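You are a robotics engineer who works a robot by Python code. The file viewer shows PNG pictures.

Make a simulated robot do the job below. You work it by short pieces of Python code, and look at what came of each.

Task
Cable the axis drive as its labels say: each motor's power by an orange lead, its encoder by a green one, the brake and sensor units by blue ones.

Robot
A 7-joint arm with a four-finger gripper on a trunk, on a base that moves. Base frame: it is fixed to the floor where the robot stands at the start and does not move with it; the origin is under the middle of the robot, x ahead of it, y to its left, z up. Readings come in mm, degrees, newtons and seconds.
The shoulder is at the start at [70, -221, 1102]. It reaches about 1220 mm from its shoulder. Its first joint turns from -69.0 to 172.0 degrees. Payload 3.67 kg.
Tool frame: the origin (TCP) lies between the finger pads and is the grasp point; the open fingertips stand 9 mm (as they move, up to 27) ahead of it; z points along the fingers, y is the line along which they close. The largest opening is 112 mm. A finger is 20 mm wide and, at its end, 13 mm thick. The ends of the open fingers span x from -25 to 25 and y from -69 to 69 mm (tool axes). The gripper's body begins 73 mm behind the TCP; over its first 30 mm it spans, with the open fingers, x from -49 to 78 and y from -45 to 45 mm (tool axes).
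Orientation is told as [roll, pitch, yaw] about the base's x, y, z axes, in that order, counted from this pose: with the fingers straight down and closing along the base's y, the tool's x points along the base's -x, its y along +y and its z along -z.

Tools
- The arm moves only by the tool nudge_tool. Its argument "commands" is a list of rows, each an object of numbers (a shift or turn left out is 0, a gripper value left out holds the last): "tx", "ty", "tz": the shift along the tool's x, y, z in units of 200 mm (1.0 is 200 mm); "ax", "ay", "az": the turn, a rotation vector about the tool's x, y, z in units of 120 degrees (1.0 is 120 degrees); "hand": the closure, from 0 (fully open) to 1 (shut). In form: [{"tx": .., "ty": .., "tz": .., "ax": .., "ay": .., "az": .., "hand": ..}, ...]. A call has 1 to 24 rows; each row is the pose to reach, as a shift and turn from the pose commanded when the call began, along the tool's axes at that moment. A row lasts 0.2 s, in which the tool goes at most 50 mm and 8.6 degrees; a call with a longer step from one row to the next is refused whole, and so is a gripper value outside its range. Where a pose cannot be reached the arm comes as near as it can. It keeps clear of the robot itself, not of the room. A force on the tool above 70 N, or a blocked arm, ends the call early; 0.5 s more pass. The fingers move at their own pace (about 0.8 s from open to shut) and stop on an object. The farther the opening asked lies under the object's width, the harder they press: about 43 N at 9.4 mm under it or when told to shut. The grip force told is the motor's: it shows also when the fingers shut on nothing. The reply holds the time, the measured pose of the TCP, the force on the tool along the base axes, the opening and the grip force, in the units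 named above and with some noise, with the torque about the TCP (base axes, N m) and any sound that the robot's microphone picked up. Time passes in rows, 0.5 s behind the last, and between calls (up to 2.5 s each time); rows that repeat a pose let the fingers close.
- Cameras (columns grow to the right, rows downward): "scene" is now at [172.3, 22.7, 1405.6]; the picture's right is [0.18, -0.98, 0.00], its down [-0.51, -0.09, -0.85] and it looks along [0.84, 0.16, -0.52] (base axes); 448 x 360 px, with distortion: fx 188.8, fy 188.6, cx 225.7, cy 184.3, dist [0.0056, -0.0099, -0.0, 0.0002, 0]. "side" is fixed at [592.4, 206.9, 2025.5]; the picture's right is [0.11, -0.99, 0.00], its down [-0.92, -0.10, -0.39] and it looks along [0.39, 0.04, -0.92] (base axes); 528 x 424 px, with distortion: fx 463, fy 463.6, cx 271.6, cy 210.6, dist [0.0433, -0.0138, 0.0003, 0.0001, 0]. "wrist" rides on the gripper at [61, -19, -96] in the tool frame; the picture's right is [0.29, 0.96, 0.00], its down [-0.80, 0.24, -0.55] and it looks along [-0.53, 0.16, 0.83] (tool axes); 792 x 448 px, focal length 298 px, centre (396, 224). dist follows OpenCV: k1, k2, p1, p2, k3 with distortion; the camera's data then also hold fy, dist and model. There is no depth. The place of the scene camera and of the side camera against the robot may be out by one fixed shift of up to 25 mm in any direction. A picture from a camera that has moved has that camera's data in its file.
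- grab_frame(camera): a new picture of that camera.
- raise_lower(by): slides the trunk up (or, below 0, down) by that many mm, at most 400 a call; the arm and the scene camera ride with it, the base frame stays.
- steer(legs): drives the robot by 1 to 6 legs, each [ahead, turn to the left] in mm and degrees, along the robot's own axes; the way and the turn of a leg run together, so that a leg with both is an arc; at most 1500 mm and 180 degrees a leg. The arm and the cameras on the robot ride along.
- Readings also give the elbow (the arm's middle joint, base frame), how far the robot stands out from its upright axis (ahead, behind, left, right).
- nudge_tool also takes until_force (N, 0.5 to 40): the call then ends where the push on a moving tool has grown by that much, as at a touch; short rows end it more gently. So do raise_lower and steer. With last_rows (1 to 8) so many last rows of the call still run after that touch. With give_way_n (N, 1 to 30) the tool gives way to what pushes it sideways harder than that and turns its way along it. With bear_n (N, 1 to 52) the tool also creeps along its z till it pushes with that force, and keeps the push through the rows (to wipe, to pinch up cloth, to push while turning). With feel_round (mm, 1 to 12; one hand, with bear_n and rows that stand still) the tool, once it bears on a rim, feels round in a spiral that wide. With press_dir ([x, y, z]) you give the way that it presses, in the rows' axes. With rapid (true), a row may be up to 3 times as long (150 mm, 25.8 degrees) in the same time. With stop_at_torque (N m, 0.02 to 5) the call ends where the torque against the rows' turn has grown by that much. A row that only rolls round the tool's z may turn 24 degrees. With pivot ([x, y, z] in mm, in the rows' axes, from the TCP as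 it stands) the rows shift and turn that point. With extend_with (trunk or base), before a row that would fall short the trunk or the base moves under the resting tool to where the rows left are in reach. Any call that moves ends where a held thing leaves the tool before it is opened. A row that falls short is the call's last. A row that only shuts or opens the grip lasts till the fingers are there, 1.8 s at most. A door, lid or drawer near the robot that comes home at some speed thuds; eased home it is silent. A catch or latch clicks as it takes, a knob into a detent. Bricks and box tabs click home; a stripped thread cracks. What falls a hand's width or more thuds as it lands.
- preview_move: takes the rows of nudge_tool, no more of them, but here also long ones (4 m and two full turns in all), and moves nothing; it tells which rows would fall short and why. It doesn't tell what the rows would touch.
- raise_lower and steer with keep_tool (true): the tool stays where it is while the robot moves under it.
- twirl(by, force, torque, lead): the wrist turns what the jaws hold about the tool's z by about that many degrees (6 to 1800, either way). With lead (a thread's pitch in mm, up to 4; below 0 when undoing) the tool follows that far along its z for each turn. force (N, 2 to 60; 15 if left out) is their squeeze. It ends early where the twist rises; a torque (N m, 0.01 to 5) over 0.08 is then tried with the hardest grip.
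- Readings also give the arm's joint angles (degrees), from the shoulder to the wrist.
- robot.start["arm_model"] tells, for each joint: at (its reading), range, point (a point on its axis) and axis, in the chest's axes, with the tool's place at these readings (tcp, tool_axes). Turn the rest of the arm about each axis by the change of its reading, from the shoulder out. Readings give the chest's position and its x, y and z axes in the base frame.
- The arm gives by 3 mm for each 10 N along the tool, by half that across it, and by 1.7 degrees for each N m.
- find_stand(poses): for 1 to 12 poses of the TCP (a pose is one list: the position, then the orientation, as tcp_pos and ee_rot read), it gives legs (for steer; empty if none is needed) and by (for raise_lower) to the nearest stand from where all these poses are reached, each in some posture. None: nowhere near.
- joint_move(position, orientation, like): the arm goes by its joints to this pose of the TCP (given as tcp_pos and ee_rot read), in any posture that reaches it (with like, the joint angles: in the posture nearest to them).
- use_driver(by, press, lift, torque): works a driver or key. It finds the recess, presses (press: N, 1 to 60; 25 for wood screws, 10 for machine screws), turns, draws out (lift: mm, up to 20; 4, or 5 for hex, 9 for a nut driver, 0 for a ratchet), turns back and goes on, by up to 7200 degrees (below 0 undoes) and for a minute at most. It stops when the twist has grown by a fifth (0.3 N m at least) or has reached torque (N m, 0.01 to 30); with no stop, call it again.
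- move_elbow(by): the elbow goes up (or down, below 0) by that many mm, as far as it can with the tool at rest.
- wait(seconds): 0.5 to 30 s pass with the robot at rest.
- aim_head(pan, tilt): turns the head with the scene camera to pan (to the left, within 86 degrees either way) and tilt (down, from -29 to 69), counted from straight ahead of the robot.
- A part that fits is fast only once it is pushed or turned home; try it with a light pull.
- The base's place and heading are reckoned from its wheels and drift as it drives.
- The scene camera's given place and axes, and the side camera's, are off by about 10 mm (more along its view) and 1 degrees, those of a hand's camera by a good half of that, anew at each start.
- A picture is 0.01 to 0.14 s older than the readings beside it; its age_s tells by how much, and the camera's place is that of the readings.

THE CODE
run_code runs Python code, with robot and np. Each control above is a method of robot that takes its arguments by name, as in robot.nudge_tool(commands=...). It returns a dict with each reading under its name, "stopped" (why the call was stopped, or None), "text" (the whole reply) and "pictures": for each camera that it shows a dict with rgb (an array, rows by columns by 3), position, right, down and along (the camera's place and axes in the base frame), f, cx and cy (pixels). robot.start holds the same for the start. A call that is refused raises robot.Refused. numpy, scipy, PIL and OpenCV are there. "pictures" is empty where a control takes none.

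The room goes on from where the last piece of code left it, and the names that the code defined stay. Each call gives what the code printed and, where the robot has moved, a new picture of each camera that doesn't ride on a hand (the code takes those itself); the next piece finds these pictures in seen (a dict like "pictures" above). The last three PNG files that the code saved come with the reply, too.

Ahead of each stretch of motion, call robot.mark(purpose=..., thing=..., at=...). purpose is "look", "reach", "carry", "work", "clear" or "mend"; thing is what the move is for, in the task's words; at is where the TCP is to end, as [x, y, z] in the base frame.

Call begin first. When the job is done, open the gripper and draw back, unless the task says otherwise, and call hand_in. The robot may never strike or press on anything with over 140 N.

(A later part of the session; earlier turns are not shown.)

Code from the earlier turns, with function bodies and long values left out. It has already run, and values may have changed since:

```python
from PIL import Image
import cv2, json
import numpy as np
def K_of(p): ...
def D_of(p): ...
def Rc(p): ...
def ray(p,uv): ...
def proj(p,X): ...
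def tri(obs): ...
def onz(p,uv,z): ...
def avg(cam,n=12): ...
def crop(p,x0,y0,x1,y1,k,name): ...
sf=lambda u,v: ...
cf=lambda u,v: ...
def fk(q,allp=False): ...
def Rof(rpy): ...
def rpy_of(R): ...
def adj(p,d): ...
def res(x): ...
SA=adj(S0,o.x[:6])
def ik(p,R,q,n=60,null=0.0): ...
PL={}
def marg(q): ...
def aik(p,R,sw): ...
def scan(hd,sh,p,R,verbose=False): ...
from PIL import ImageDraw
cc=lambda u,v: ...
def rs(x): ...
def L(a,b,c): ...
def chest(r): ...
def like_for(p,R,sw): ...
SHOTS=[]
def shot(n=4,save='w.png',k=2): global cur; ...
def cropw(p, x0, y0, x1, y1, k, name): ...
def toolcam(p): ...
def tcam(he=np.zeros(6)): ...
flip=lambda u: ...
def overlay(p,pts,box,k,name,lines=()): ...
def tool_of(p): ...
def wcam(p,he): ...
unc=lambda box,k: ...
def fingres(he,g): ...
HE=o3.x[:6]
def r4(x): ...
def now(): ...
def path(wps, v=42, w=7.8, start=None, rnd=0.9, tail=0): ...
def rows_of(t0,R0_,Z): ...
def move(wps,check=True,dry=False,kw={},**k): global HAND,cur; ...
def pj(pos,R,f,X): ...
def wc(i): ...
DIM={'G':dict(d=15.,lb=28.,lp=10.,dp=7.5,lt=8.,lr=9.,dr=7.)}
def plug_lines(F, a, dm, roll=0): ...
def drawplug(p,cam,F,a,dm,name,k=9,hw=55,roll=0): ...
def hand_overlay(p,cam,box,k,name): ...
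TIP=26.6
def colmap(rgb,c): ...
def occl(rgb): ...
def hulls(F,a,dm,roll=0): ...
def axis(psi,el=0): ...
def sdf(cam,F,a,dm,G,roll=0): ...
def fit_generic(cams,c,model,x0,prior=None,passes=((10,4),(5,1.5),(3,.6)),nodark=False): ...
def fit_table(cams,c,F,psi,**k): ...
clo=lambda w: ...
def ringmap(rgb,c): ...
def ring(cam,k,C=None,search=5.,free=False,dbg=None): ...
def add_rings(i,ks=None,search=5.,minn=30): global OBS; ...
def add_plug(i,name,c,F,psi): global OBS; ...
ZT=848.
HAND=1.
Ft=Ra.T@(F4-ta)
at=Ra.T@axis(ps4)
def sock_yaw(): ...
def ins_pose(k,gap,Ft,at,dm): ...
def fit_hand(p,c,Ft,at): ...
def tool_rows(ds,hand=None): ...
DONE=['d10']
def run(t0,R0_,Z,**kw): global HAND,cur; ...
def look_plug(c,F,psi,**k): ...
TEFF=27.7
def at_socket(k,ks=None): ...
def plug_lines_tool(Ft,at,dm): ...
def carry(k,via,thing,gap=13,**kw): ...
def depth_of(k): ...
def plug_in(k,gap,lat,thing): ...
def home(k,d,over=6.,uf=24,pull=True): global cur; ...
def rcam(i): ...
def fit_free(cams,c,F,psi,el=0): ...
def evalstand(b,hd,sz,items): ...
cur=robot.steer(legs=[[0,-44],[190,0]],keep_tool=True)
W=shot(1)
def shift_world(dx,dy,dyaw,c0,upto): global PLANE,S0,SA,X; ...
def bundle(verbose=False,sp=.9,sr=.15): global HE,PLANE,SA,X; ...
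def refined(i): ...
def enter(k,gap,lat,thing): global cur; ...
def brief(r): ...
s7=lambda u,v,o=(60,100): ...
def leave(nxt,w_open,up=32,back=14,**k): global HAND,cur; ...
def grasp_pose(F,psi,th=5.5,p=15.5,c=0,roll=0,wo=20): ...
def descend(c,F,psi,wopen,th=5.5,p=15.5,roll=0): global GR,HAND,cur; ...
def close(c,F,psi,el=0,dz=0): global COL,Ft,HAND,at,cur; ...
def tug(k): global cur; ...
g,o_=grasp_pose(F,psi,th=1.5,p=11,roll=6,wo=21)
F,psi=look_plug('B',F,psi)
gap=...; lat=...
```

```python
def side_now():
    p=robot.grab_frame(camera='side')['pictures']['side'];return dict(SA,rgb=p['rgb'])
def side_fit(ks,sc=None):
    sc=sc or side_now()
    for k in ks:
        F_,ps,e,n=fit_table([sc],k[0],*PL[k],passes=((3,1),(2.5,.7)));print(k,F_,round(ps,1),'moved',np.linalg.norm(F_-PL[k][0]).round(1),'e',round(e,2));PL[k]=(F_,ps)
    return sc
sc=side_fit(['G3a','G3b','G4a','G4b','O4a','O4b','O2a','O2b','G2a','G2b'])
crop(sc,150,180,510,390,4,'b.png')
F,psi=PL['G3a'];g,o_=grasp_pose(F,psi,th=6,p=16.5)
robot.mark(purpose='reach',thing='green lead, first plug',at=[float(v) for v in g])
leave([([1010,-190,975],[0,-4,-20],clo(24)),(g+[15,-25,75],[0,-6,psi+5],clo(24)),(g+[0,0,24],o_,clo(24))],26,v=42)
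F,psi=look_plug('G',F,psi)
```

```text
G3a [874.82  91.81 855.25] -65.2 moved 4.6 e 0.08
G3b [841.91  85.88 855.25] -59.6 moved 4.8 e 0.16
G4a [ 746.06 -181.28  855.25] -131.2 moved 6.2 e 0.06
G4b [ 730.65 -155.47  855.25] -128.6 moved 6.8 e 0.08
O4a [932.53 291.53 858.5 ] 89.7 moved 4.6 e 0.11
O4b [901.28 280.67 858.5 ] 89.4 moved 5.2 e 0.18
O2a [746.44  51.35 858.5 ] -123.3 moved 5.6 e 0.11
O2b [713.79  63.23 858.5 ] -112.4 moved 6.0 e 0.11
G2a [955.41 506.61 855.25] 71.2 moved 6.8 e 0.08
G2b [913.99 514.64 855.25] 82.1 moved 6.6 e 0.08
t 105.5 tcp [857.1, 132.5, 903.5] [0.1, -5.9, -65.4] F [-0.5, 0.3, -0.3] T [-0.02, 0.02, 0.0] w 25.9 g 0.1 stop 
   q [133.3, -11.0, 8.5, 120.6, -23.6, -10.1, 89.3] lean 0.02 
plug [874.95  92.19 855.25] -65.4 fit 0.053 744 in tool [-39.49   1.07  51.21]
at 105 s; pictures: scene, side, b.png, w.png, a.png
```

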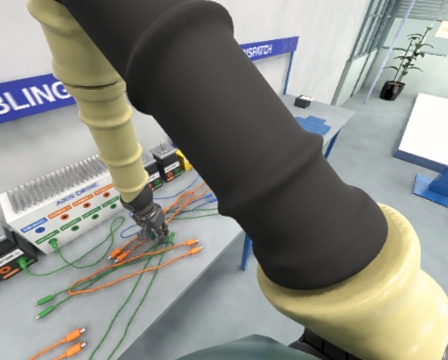

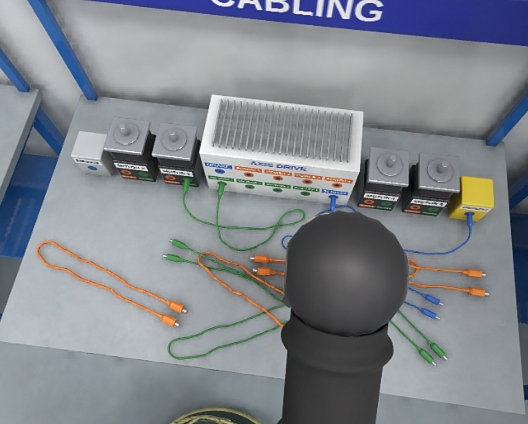

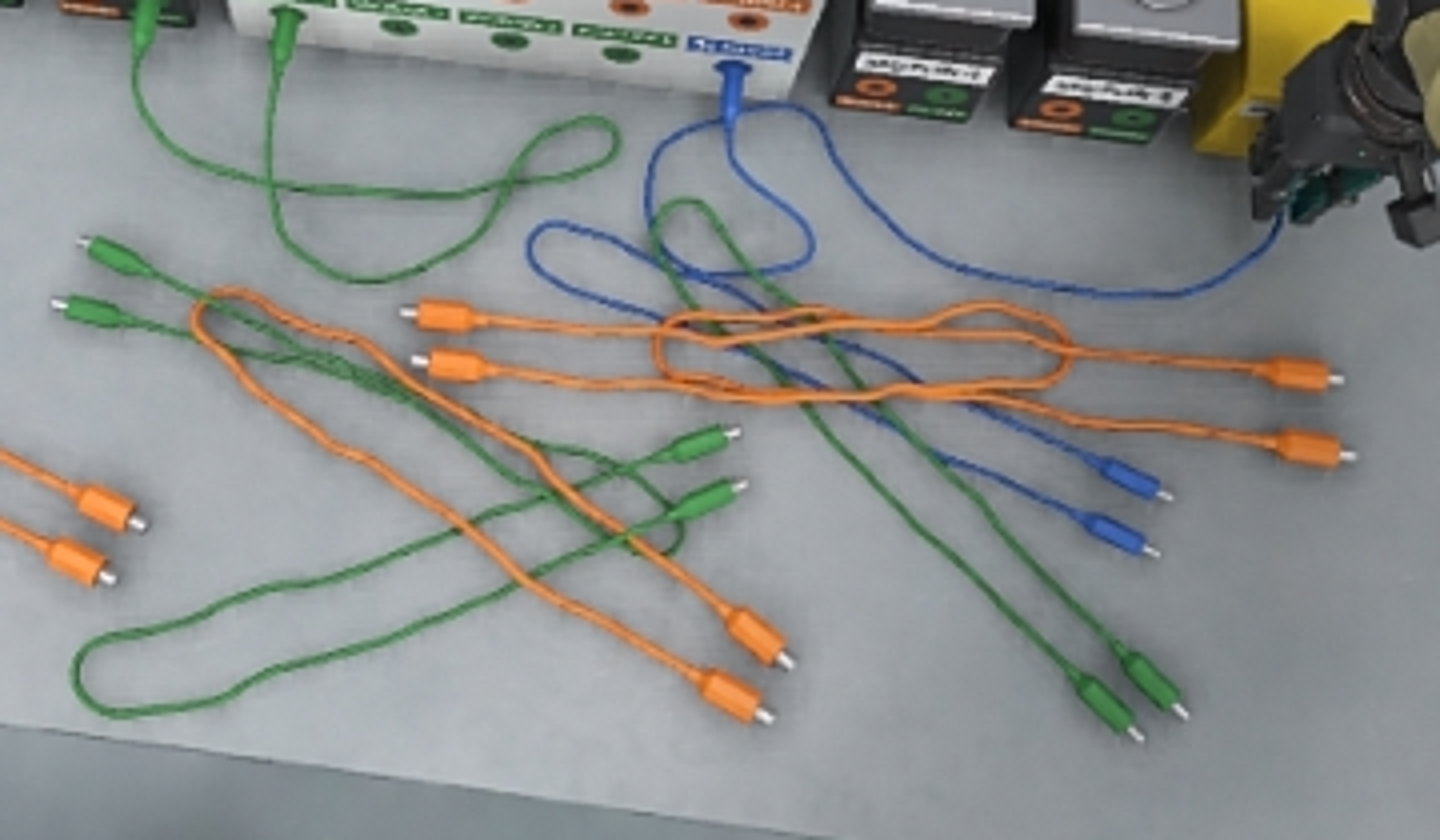

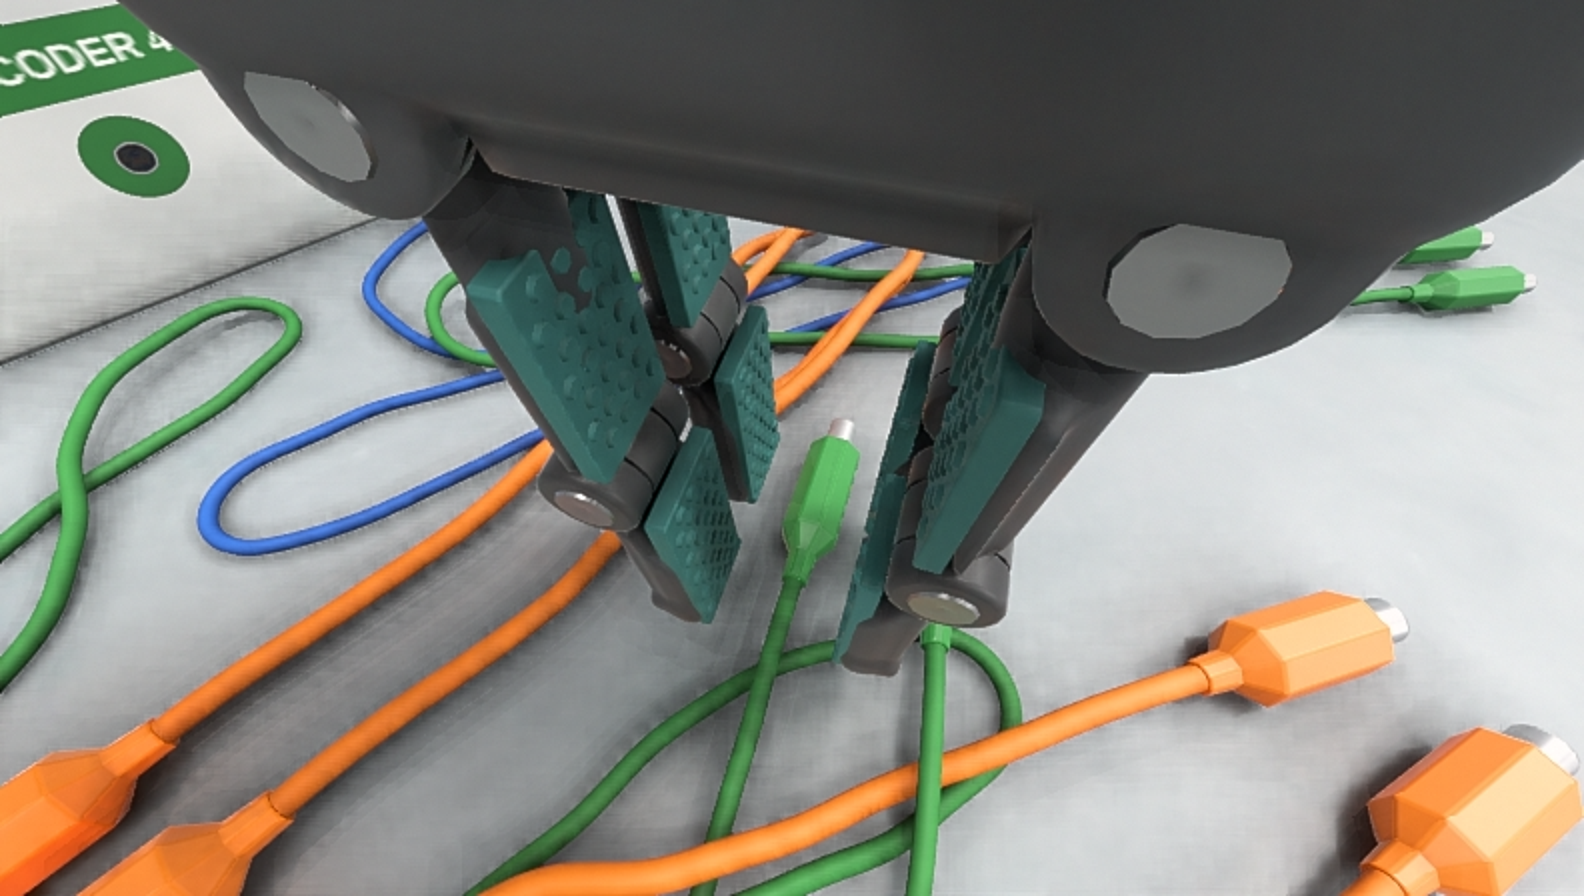

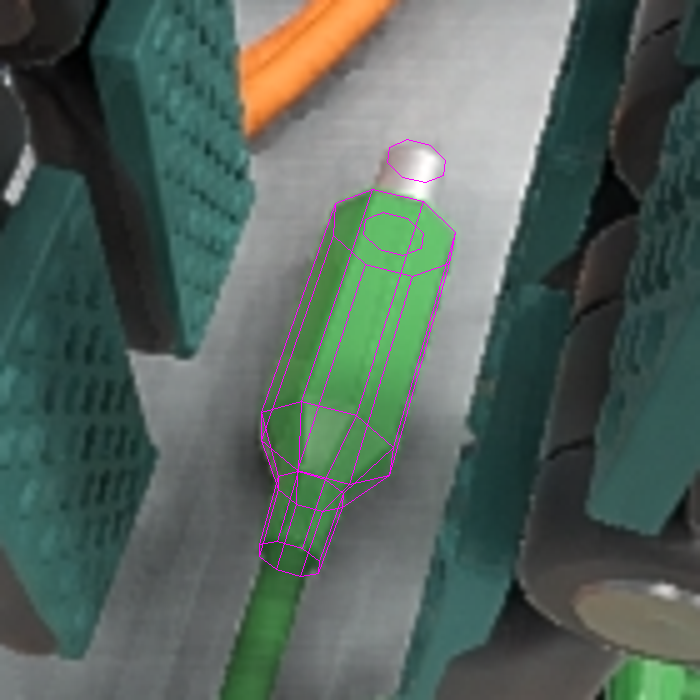

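```python
def topview(cam,F,psi,wo,p=16.5,z=None,name='b.png',ext=(-120,40,70),k=5,off=0):
    z=ZT+3 if z is None else z;a=axis(psi);s=np.cross([0,0,1.],a);l=np.arange(ext[1],ext[0],-1/k);m=np.arange(ext[2],-ext[2],-1/k)
    P=F+l[:,None,None]*a+m[None,:,None]*s;P[...,2]=z;c=(P-cam['position'])@Rc(cam)
    u=proj(cam,P.reshape(-1,3)).reshape(P.shape[0],P.shape[1],2).astype(np.float32);u[c[...,2]<5]=-9
    im=Image.fromarray(cv2.remap(cam['rgb'],u[...,0],u[...,1],cv2.INTER_CUBIC));d=ImageDraw.Draw(im)
    f=lambda l_,m_:((ext[2]-m_)*k,(ext[1]-l_)*k)
    for sg in(1,-1):
        for l0 in(-p,-p-30):
            A=f(l0,off+sg*wo/2);B=f(l0-20,off+sg*(wo/2+13));d.rectangle([min(A[0],B[0]),A[1],max(A[0],B[0]),B[1]],outline='red')
    im.save(name)
topview(wc(-1),F,psi,24)
for k in('O4a','O4b','O2a'):
    x,e,n=fit_generic([wc(-1),sc],'O',lambda x:(np.r_[x[:2],ZT+x[3]/2],axis(x[2]),dict(DIM['O'],d=x[3],lb=x[4],lt=x[5],dr=x[6]),0),np.r_[PL[k][0][:2],PL[k][1],21,32,6,8.5],prior=lambda x:(x[3:]-[21,32,6,8.5])*.05);print(k,x,e,n)
print(colmap(W['rgb'],'O').max(),SHOTS[-1]['rgb'][::-1,::-1][320,660],SHOTS[-1]['rgb'][::-1,::-1][330,635])
```

```text
O4a [931.15 291.39  89.12  19.88  31.14   6.09  10.46] 0.14852694996189686 727
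O4b [907.34 285.18  71.62  57.56  14.53  34.37   4.19] 0.34195947123660037 1315
O2a [ 748.08   53.69 -123.69   18.56   27.6    16.3     6.44] 0.14610165108950468 1626
1.0 [255 213 157] [255 157  77]
at 105 s; pictures: b.png
```

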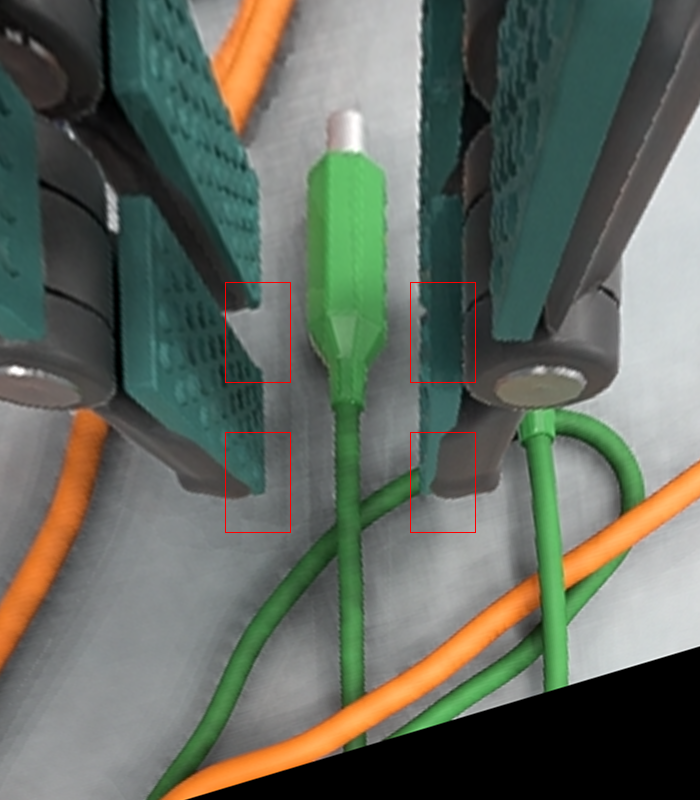

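```python
def colmap(rgb,c):
    I=rgb.astype(float);R_,G_,B_=I[...,0],I[...,1],I[...,2];s=I.max(-1)+15
    v={'G':(G_-np.maximum(R_,B_))/s/.42,'O':(R_-B_)/s/.5,'B':(B_-np.maximum(R_,G_))/s/.38}[c]
    return np.clip((v-.2)/.55,0,1)
def descend_slide(c,F,psi,wopen,fwd,th=6,p=16.5):
    global cur,HAND,GR
    g,o_=grasp_pose(F,psi,th,p);a=axis(psi);t,R=tool_of(SHOTS[-1]);h=t[2]-g[2];GR=dict(th=th,roll=0,wo=wopen)
    dz=[h-2,h-4,h-7,14,9,5,2.5,1,-.3,-1.6,-2.9,-4.2,-5.5];fr=[.3,.6,.85]+[1]*10
    Z=[np.r_[t[:2]+(g+a*fwd-t)[:2]*f,g[2]+z,o_,clo(wopen)] for z,f in zip(dz,fr)]
    cur=robot.nudge_tool(commands=rows_of(t,R,Z),until_force=3.5);HAND=clo(wopen);brief(cur)
    dzz=cur['tcp_pos'][2]-g[2];print('touch height error',round(dzz,1))
    if cur['stopped'] is None or abs(dzz)>3.2:return False
    R=now()[1];cur=robot.nudge_tool(commands=tool_rows([R.T@(-a*fwd*f+[0,0,.2]) for f in(.2,.5,.8,1)]));brief(cur);return True
descend_slide('G',F,psi,22,23)
F,psi=look_plug('G',F,psi)
```

```text
t 108.4 tcp [867.2, 110.7, 879.5] [0.2, -6.3, -65.4] F [-0.1, 0.6, 0.2] T [-0.01, 0.01, 0.0] w 22.1 g 0.0 stop stopped in row 11: the force on the tool changed by as much 
   q [130.1, -10.6, 6.2, 118.3, -24.0, -8.8, 87.9] lean 0.01 
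touch height error 1.3
t 109.7 tcp [857.0, 131.5, 881.4] [0.2, -6.2, -65.3] F [0.3, -1.6, 0.8] T [-0.01, 0.01, 0.04] w 22.1 g 0.3 stop 
   q [130.8, -12.9, 7.3, 119.7, -22.6, -7.8, 89.0] lean 0.02 
plug [875.7   92.91 855.25] -64.6 fit 0.062 723 in tool [-40.09   0.59  28.64]
at 110 s; pictures: scene, side, w.png, a.png
```

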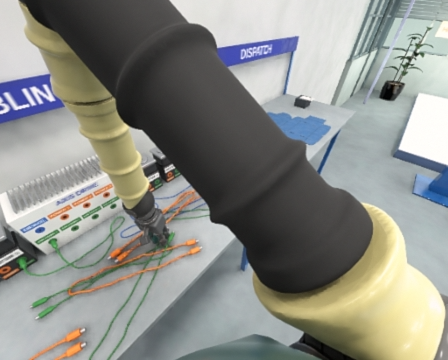

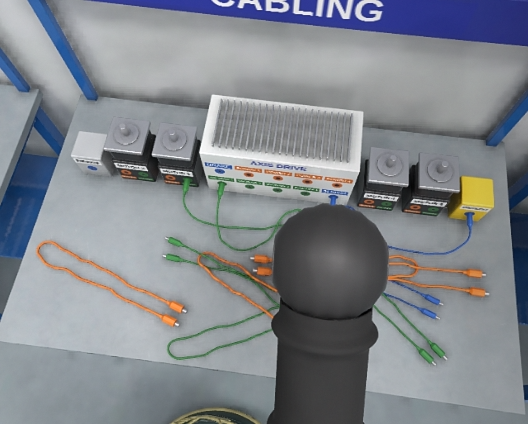

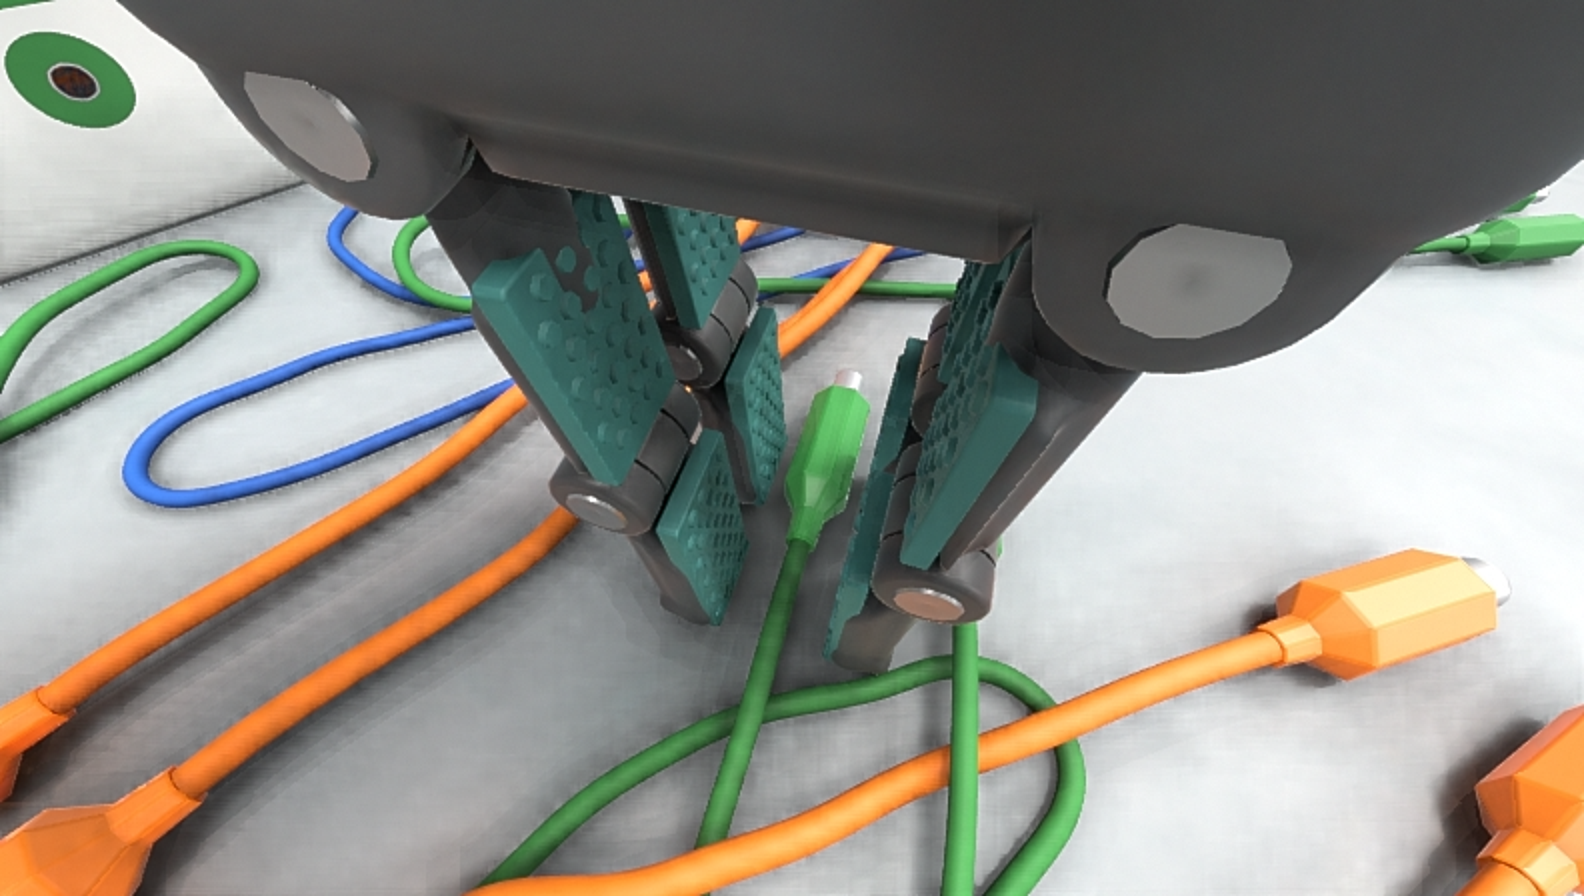

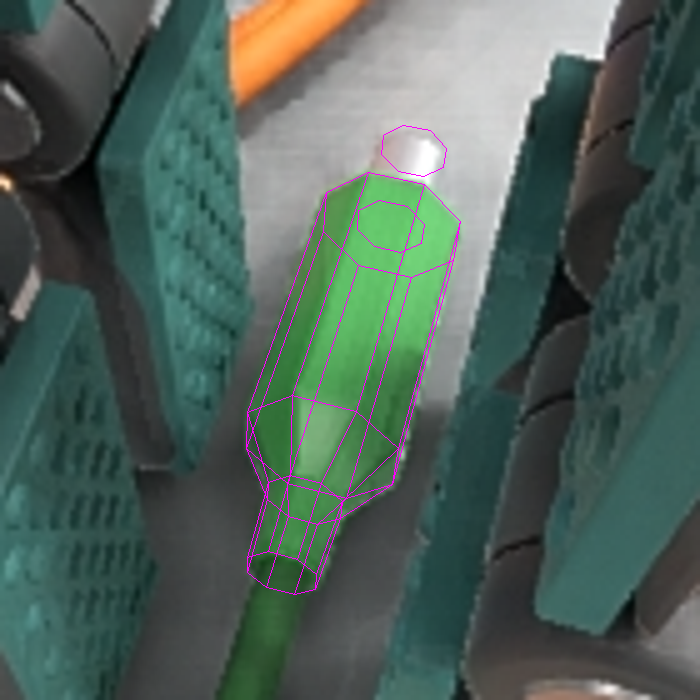

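```python
def close(c,F,psi,el=0,dz=0,pre=None):
    global cur,HAND,Ft,at,COL
    th,roll=GR['th'],GR['roll']
    rows=[dict(hand=1.)] if pre is None else tool_rows([now()[1].T@pre],HAND)+tool_rows([now()[1].T@pre],1.)
    cur=robot.nudge_tool(commands=rows);HAND=1.;brief(cur);COL=c;dm=DIM[c]
    W=shot(1,save=None);t,R=tool_of(W);e_=rpy_of(R);Rn=Rof([(roll+e_[0])/2,-(th-e_[1])/2,e_[2]])
    tn=t.copy();tn[2]=ZT-(Rn@[25,-np.sign(roll)*(GR['wo']/2+5),TEFF])[2];ct=tcam(HE);print('z above contact',round((t[2]+cur['tcp_pos'][2])/2-tn[2],1))
    cam=dict(ct,rgb=W['rgb'],position=tn+Rn@ct['position'],right=Rn@ct['right'],down=Rn@ct['down'],along=Rn@ct['along'])
    F0=F+Rn[:,1]*((tn-F)@Rn[:,1]);z=ZT+dm['d']/2+dz
    x,e,n=fit_generic([cam],c,lambda x:(np.array([x[0],x[1],z]),axis(x[2],el),dm,roll),[F0[0],F0[1],e_[2]],passes=((6,2),(3,.6)))
    F_=np.array([x[0],x[1],z]);Ft=Rn.T@(F_-tn);at=Rn.T@axis(x[2],el)
    print('in hand',Ft,at,'fit',round(e,3),n);drawplug(W,cam,F_,axis(x[2],el),dm,'b.png',k=5,hw=70,roll=roll)
    at[1]*=.5;at/=np.linalg.norm(at)
    return abs(cur['width']-dm['d'])<2.5
if close('G',F,psi,pre=-axis(psi)*2+[0,0,-1.2]):
    t,R=now()
    carry('d13',[(t+[18,-25,42],[0,-6,-58],1),([970,140,935],[0,-6,-10],1)],'green lead, first plug to ENCODER 4',v=28,w=7.5)
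    gap,lat=at_socket('d13')
```

```text
t 110.4 tcp [855.5, 133.4, 879.8] [-0.1, -6.4, -65.2] F [-1.2, 0.2, 2.3] T [-0.04, 0.02, 0.05] w 15.2 g 42.2 stop 
   q [130.8, -13.1, 7.4, 119.7, -22.5, -7.8, 89.1] lean 0.01 
z above contact 0.8
in hand [-41.1    0.05  27.42] [-0.99  0.    0.11] fit 0.08 376
t 113.5 tcp [1041.3, 176.0, 919.7] [0.0, -6.5, -1.5] F [0.2, 0.9, -0.7] T [0.02, 0.02, -0.02] w 14.7 g 42.9 stop 
   q [122.0, 3.3, 25.0, 95.9, -47.7, -31.1, 40.2] lean 0.02 
{'mB_e': 35, 'd10': 61, 'd11': 58, 'd13': 64, 'mC_p': 68}
BA 21.7 209 he [-5.12  4.17 -2.7  -0.28  0.68  0.21] yaw -1.28 E [-3.82  2.15  0.45] last D [-0.07 -0.33 -0.34 -0.07  0.01  0.03] res 0.35
d13 [1112.33  177.18  896.09] gap 15.5 lat [0.06 2.7  0.05] axis [ 1.   -0.03  0.  ]
at 113 s; pictures: scene, side, b.png, w.png, a.png
```

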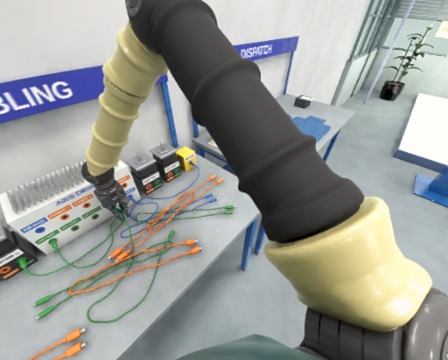

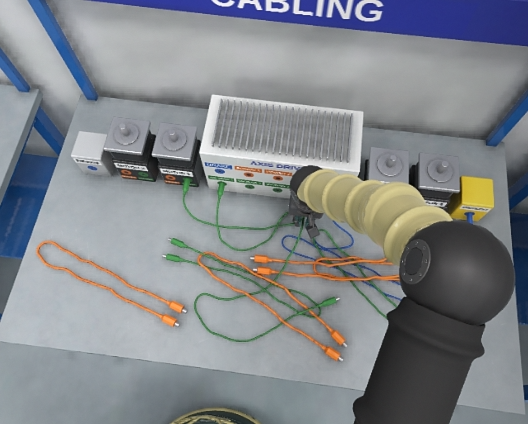

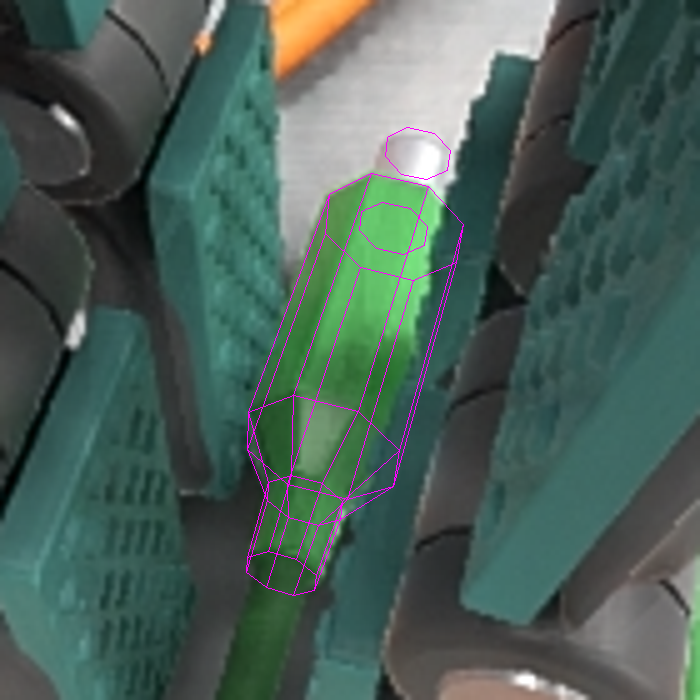

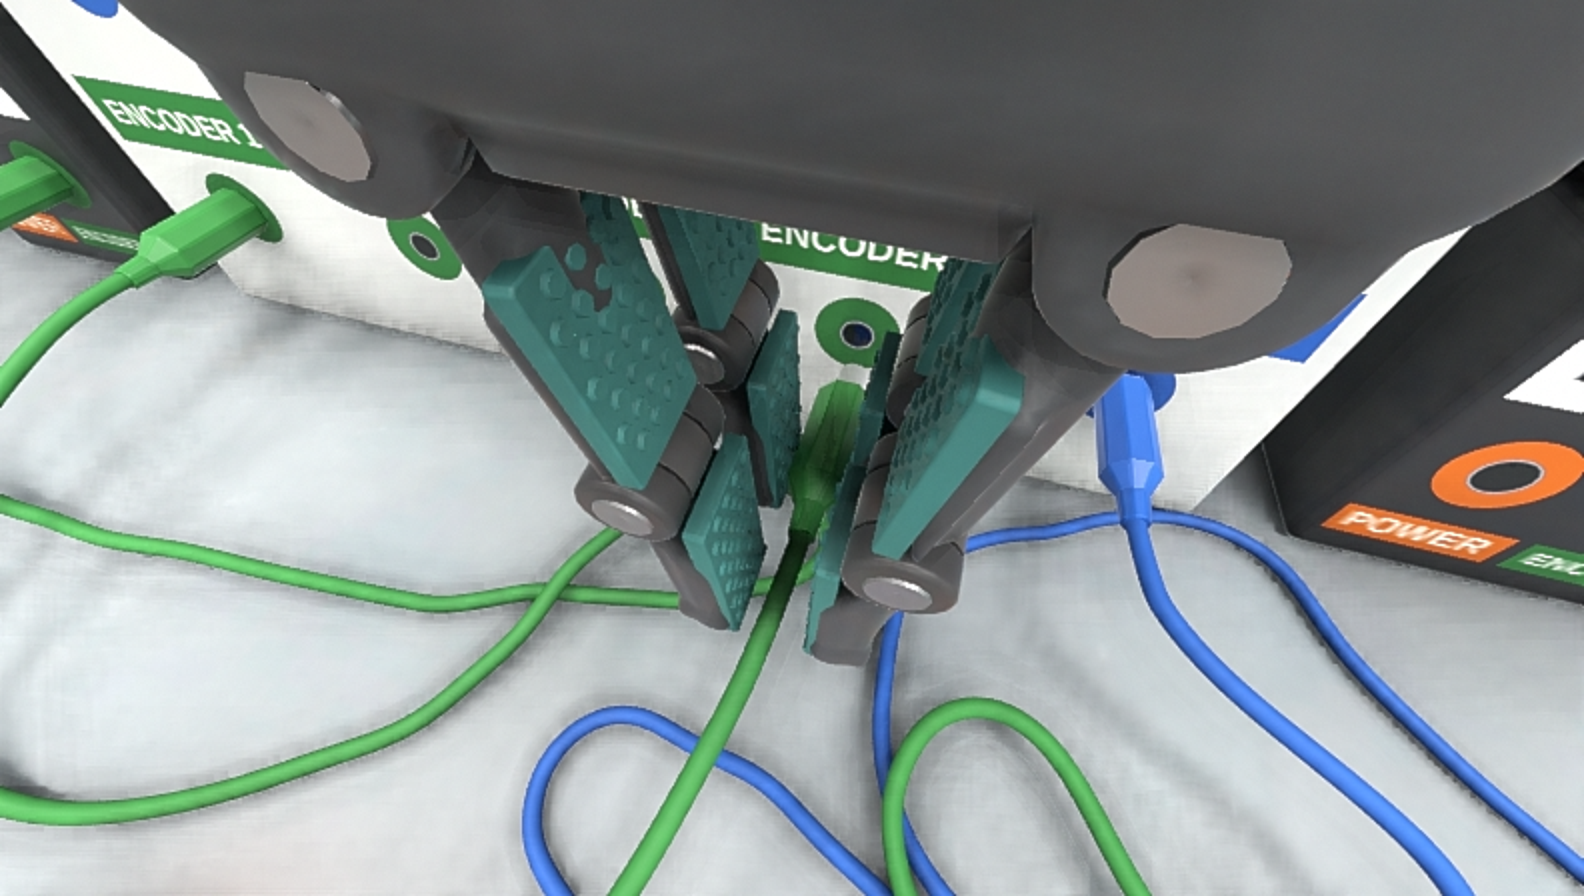

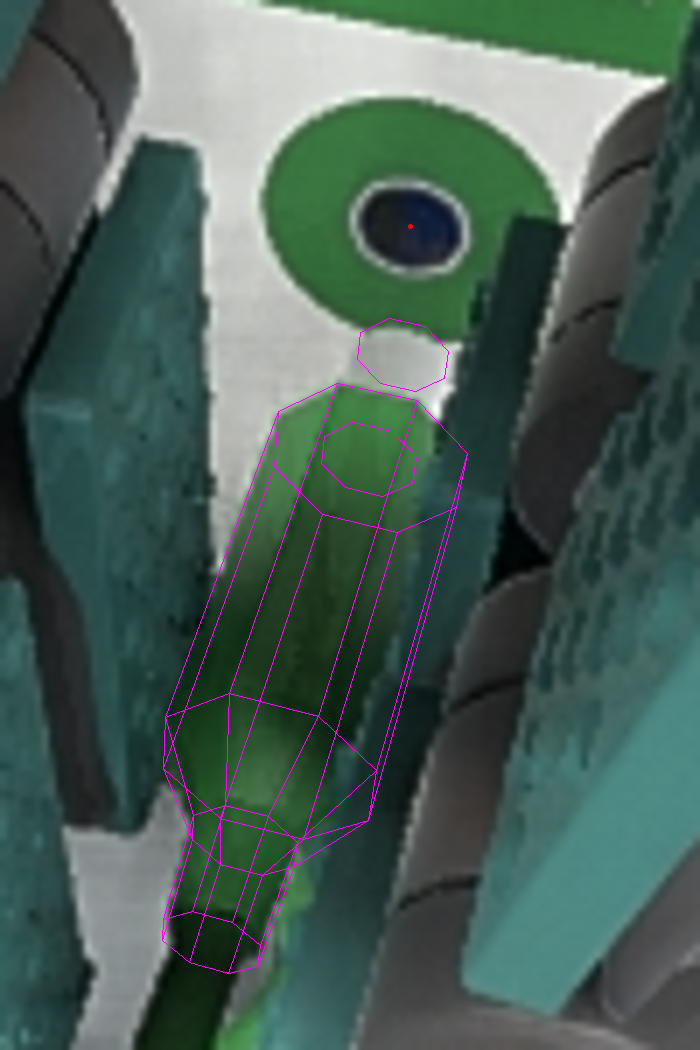

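```python
plug_in('d13',gap,lat,'green plug into ENCODER 4')
sc=side_fit(['G3b','O4a','O4b','O2a','O2b','G2a','G2b']);crop(sc,150,180,510,390,4,'b.png')
```

```text
t 116.2 tcp [1063.5, 178.6, 922.2] [0.0, -6.2, -2.1] F [-3.1, -0.8, 1.1] T [-0.02, 0.03, -0.07] w 14.7 g 42.9 stop stopped in row 11: the force on the tool changed by as much 
   q [120.4, 3.0, 25.9, 92.0, -46.2, -33.6, 38.5] lean 0.02 
depth 6.2 [-0.01 -0.35  1.38]
t 117.9 tcp [1068.3, 178.9, 921.3] [0.0, -5.5, -1.7] F [-19.1, -1.4, 2.0] T [-0.06, 0.27, -0.06] w 14.7 g 42.9 stop 
   q [119.6, 3.2, 26.5, 90.5, -45.6, -35.2, 37.1] lean 0.08 ['heard: snap']
depth 11.6 [0.   0.05 0.78] snap True
t 118.6 tcp [1068.3, 179.5, 919.2] [-0.1, -6.3, -1.7] F [0.5, -2.0, -0.9] T [-0.03, -0.04, -0.15] w 14.7 g 43.1 stop 
   q [120.1, 2.9, 26.0, 91.4, -46.0, -33.9, 37.9] lean 0.03 
pull 0.5 depth 11.5
seated False
G3b [849.56  79.46 855.25] -63.5 moved 10.0 e 0.09
O4a [932.35 292.09 858.5 ] 89.6 moved 0.6 e 0.27
O4b [900.04 282.92 858.5 ] 97.9 moved 2.6 e 0.46
O2a [746.82  54.54 858.5 ] -129.9 moved 3.2 e 0.14
O2b [712.88  63.78 858.5 ] -116.8 moved 1.1 e 0.15
G2a [958.5  511.18 855.25] 72.2 moved 5.5 e 0.07
G2b [914.33 516.03 855.25] 82.3 moved 1.4 e 0.08
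at 119 s; pictures: scene, side, w.png, a.png, b.png
```

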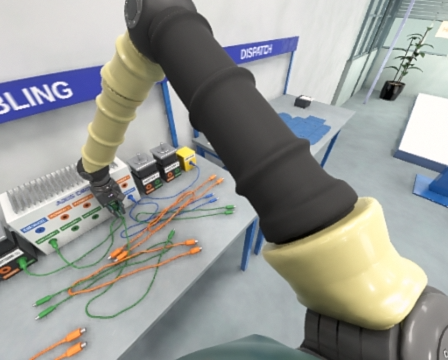

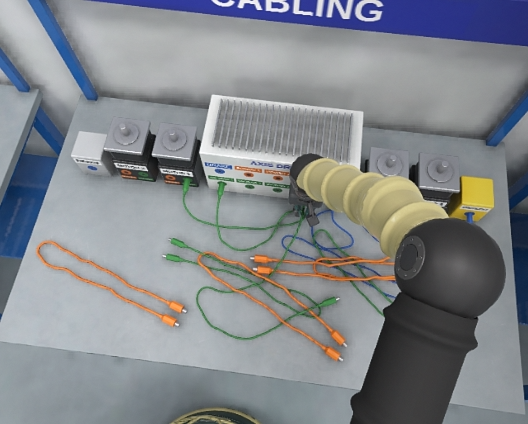

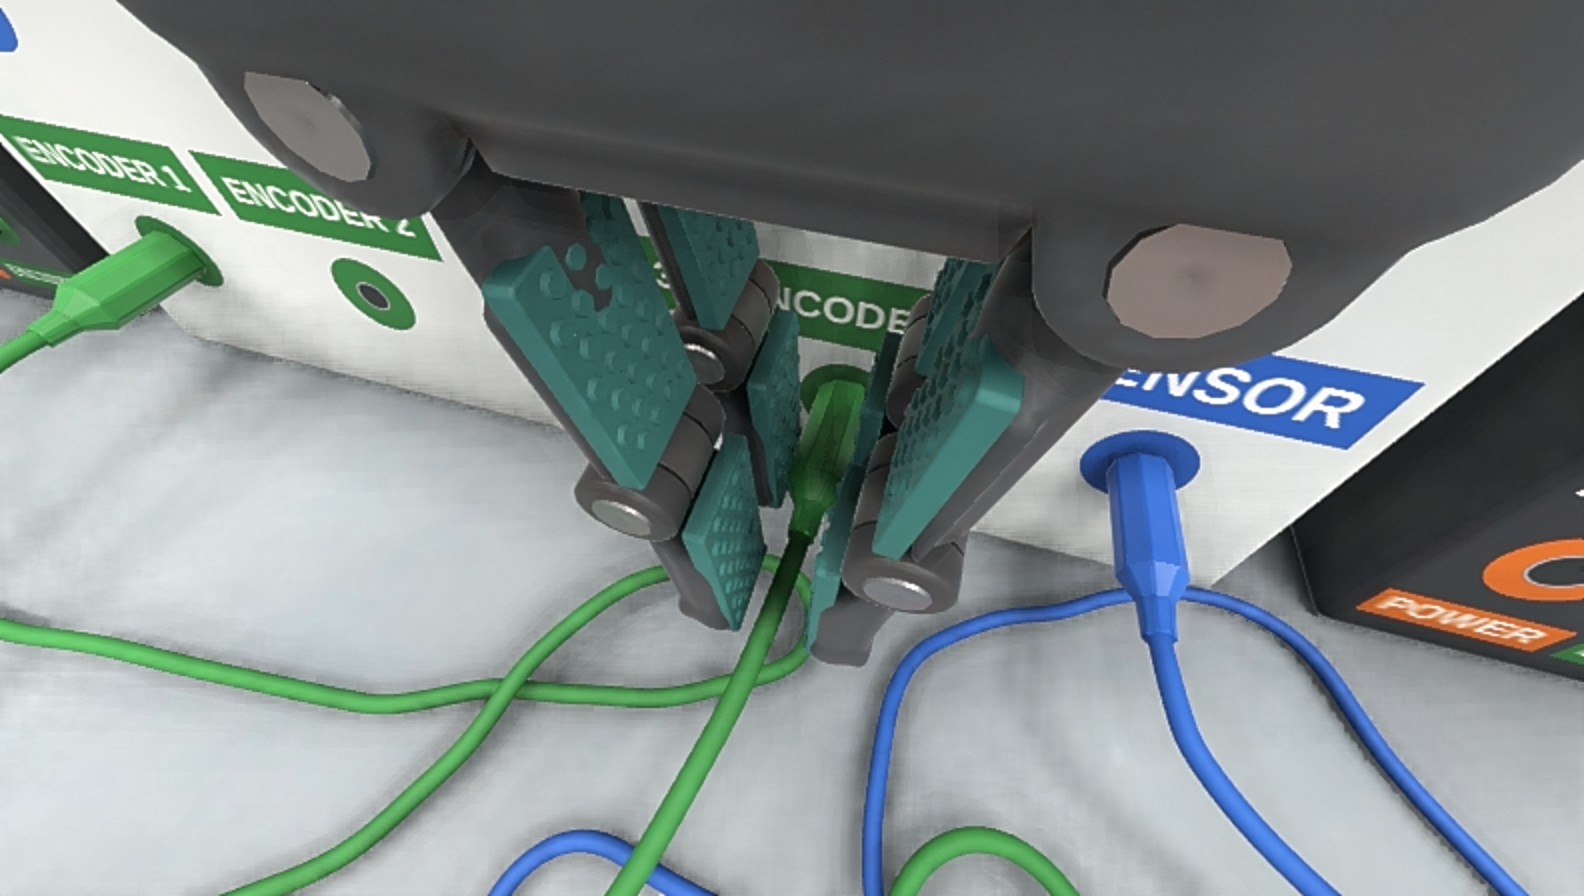

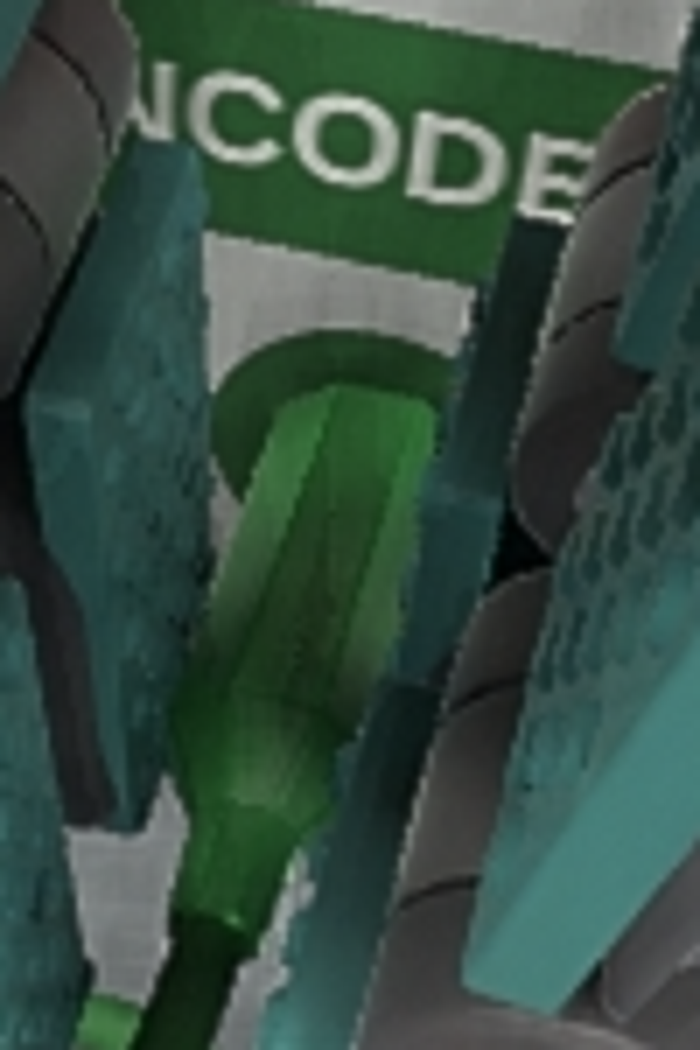

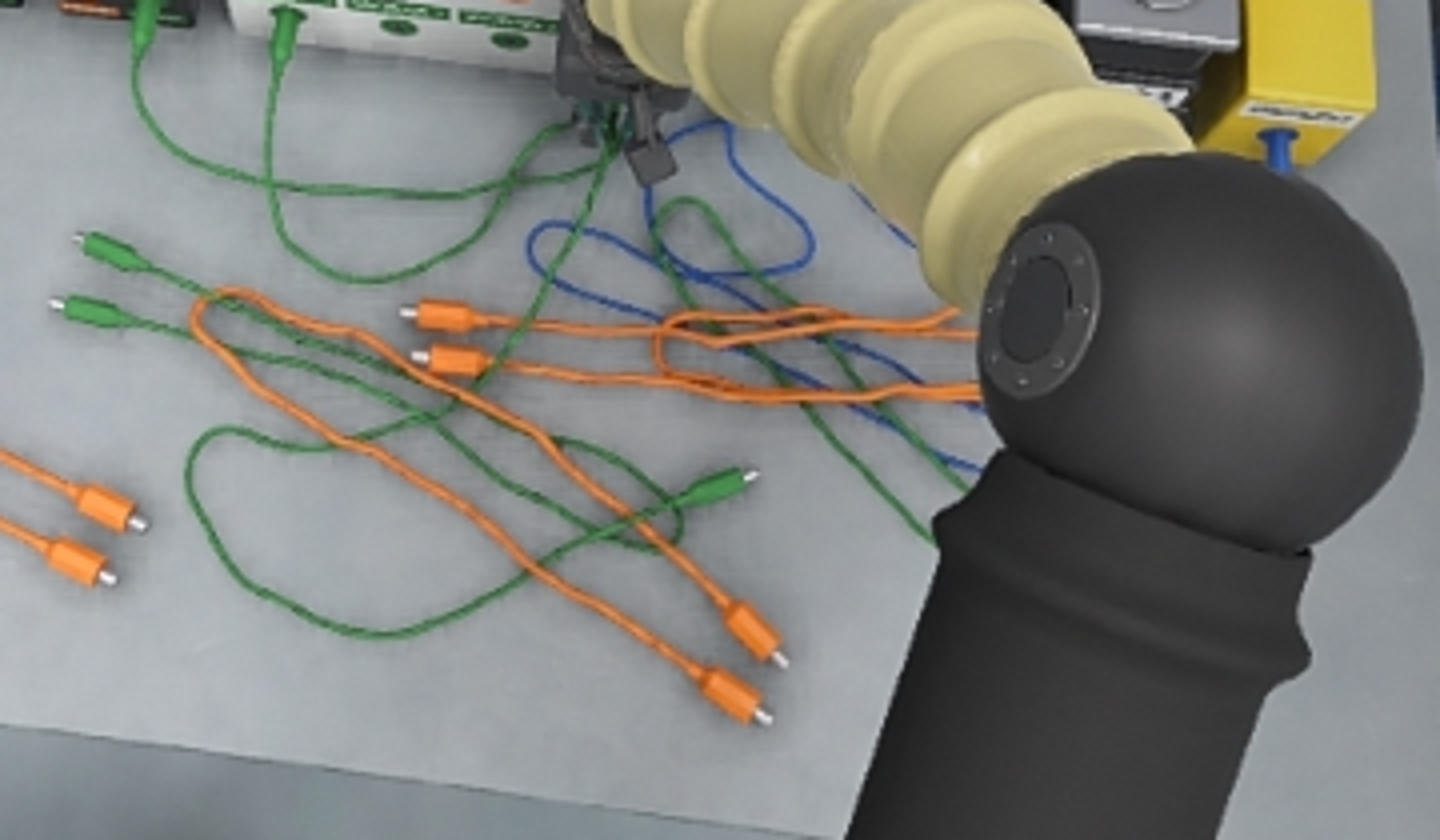

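```python
def tug(k):
    global cur
    n_=axis(sock_yaw());R=now()[1];f=np.array(cur['contact_force'])@n_;b=(max(0,-f)+4.2)/(3.3 if cur['stopped'] else 2.7)
    for i in range(2):
        cur=robot.nudge_tool(commands=tool_rows([R.T@(-n_*s) for s in ((b*.6,b,b) if b>2.5 else (b,b))]));brief(cur)
        d,l,R=depth_of(k);f=np.array(cur['contact_force'])@n_;print('pull',round(f,1),'depth',round(d,1));b=1.3
        if f>1.8:break
    W=shot(1,save=None);cropw(W,340,110,500,310,4,'a.png');return f>1.8 and d>DIM[COL]['lp']-2.5
if tug('d13'):
    DONE.append('d13')
    F,psi=PL['G3b'];g,o_=grasp_pose(F,psi,th=6,p=16.5)
    robot.mark(purpose='reach',thing='green lead, second plug',at=[float(v) for v in g])
    leave([([985,150,965],[0,-6,-25],clo(24)),(g+[8,3,60],[0,-6,psi+3],clo(24)),(g+[0,0,25],o_,clo(24))],26,v=36)
    F,psi=look_plug('G',F,psi);topview(wc(-1),F,psi,24)
```

```text
t 119.1 tcp [1068.2, 179.4, 919.0] [-0.1, -6.4, -1.7] F [5.1, -2.7, -0.4] T [-0.06, -0.11, -0.13] w 14.7 g 43.0 stop 
   q [120.2, 2.8, 25.9, 91.5, -46.1, -33.5, 38.0] lean 0.04 
pull 5.2 depth 11.6
t 122.0 tcp [827.7, 119.9, 901.8] [0.1, -6.0, -63.4] F [1.1, 0.1, 1.0] T [0.01, 0.01, 0.03] w 26.8 g 0.0 stop 
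   q [134.0, -11.1, 6.9, 124.3, -22.8, -6.3, 85.7] lean 0.01 
plug [850.29  78.91 855.25] -64.2 fit 0.088 816 in tool [-42.05   2.4   51.75]
at 122 s; pictures: scene, side, w.png, a.png, b.png
```

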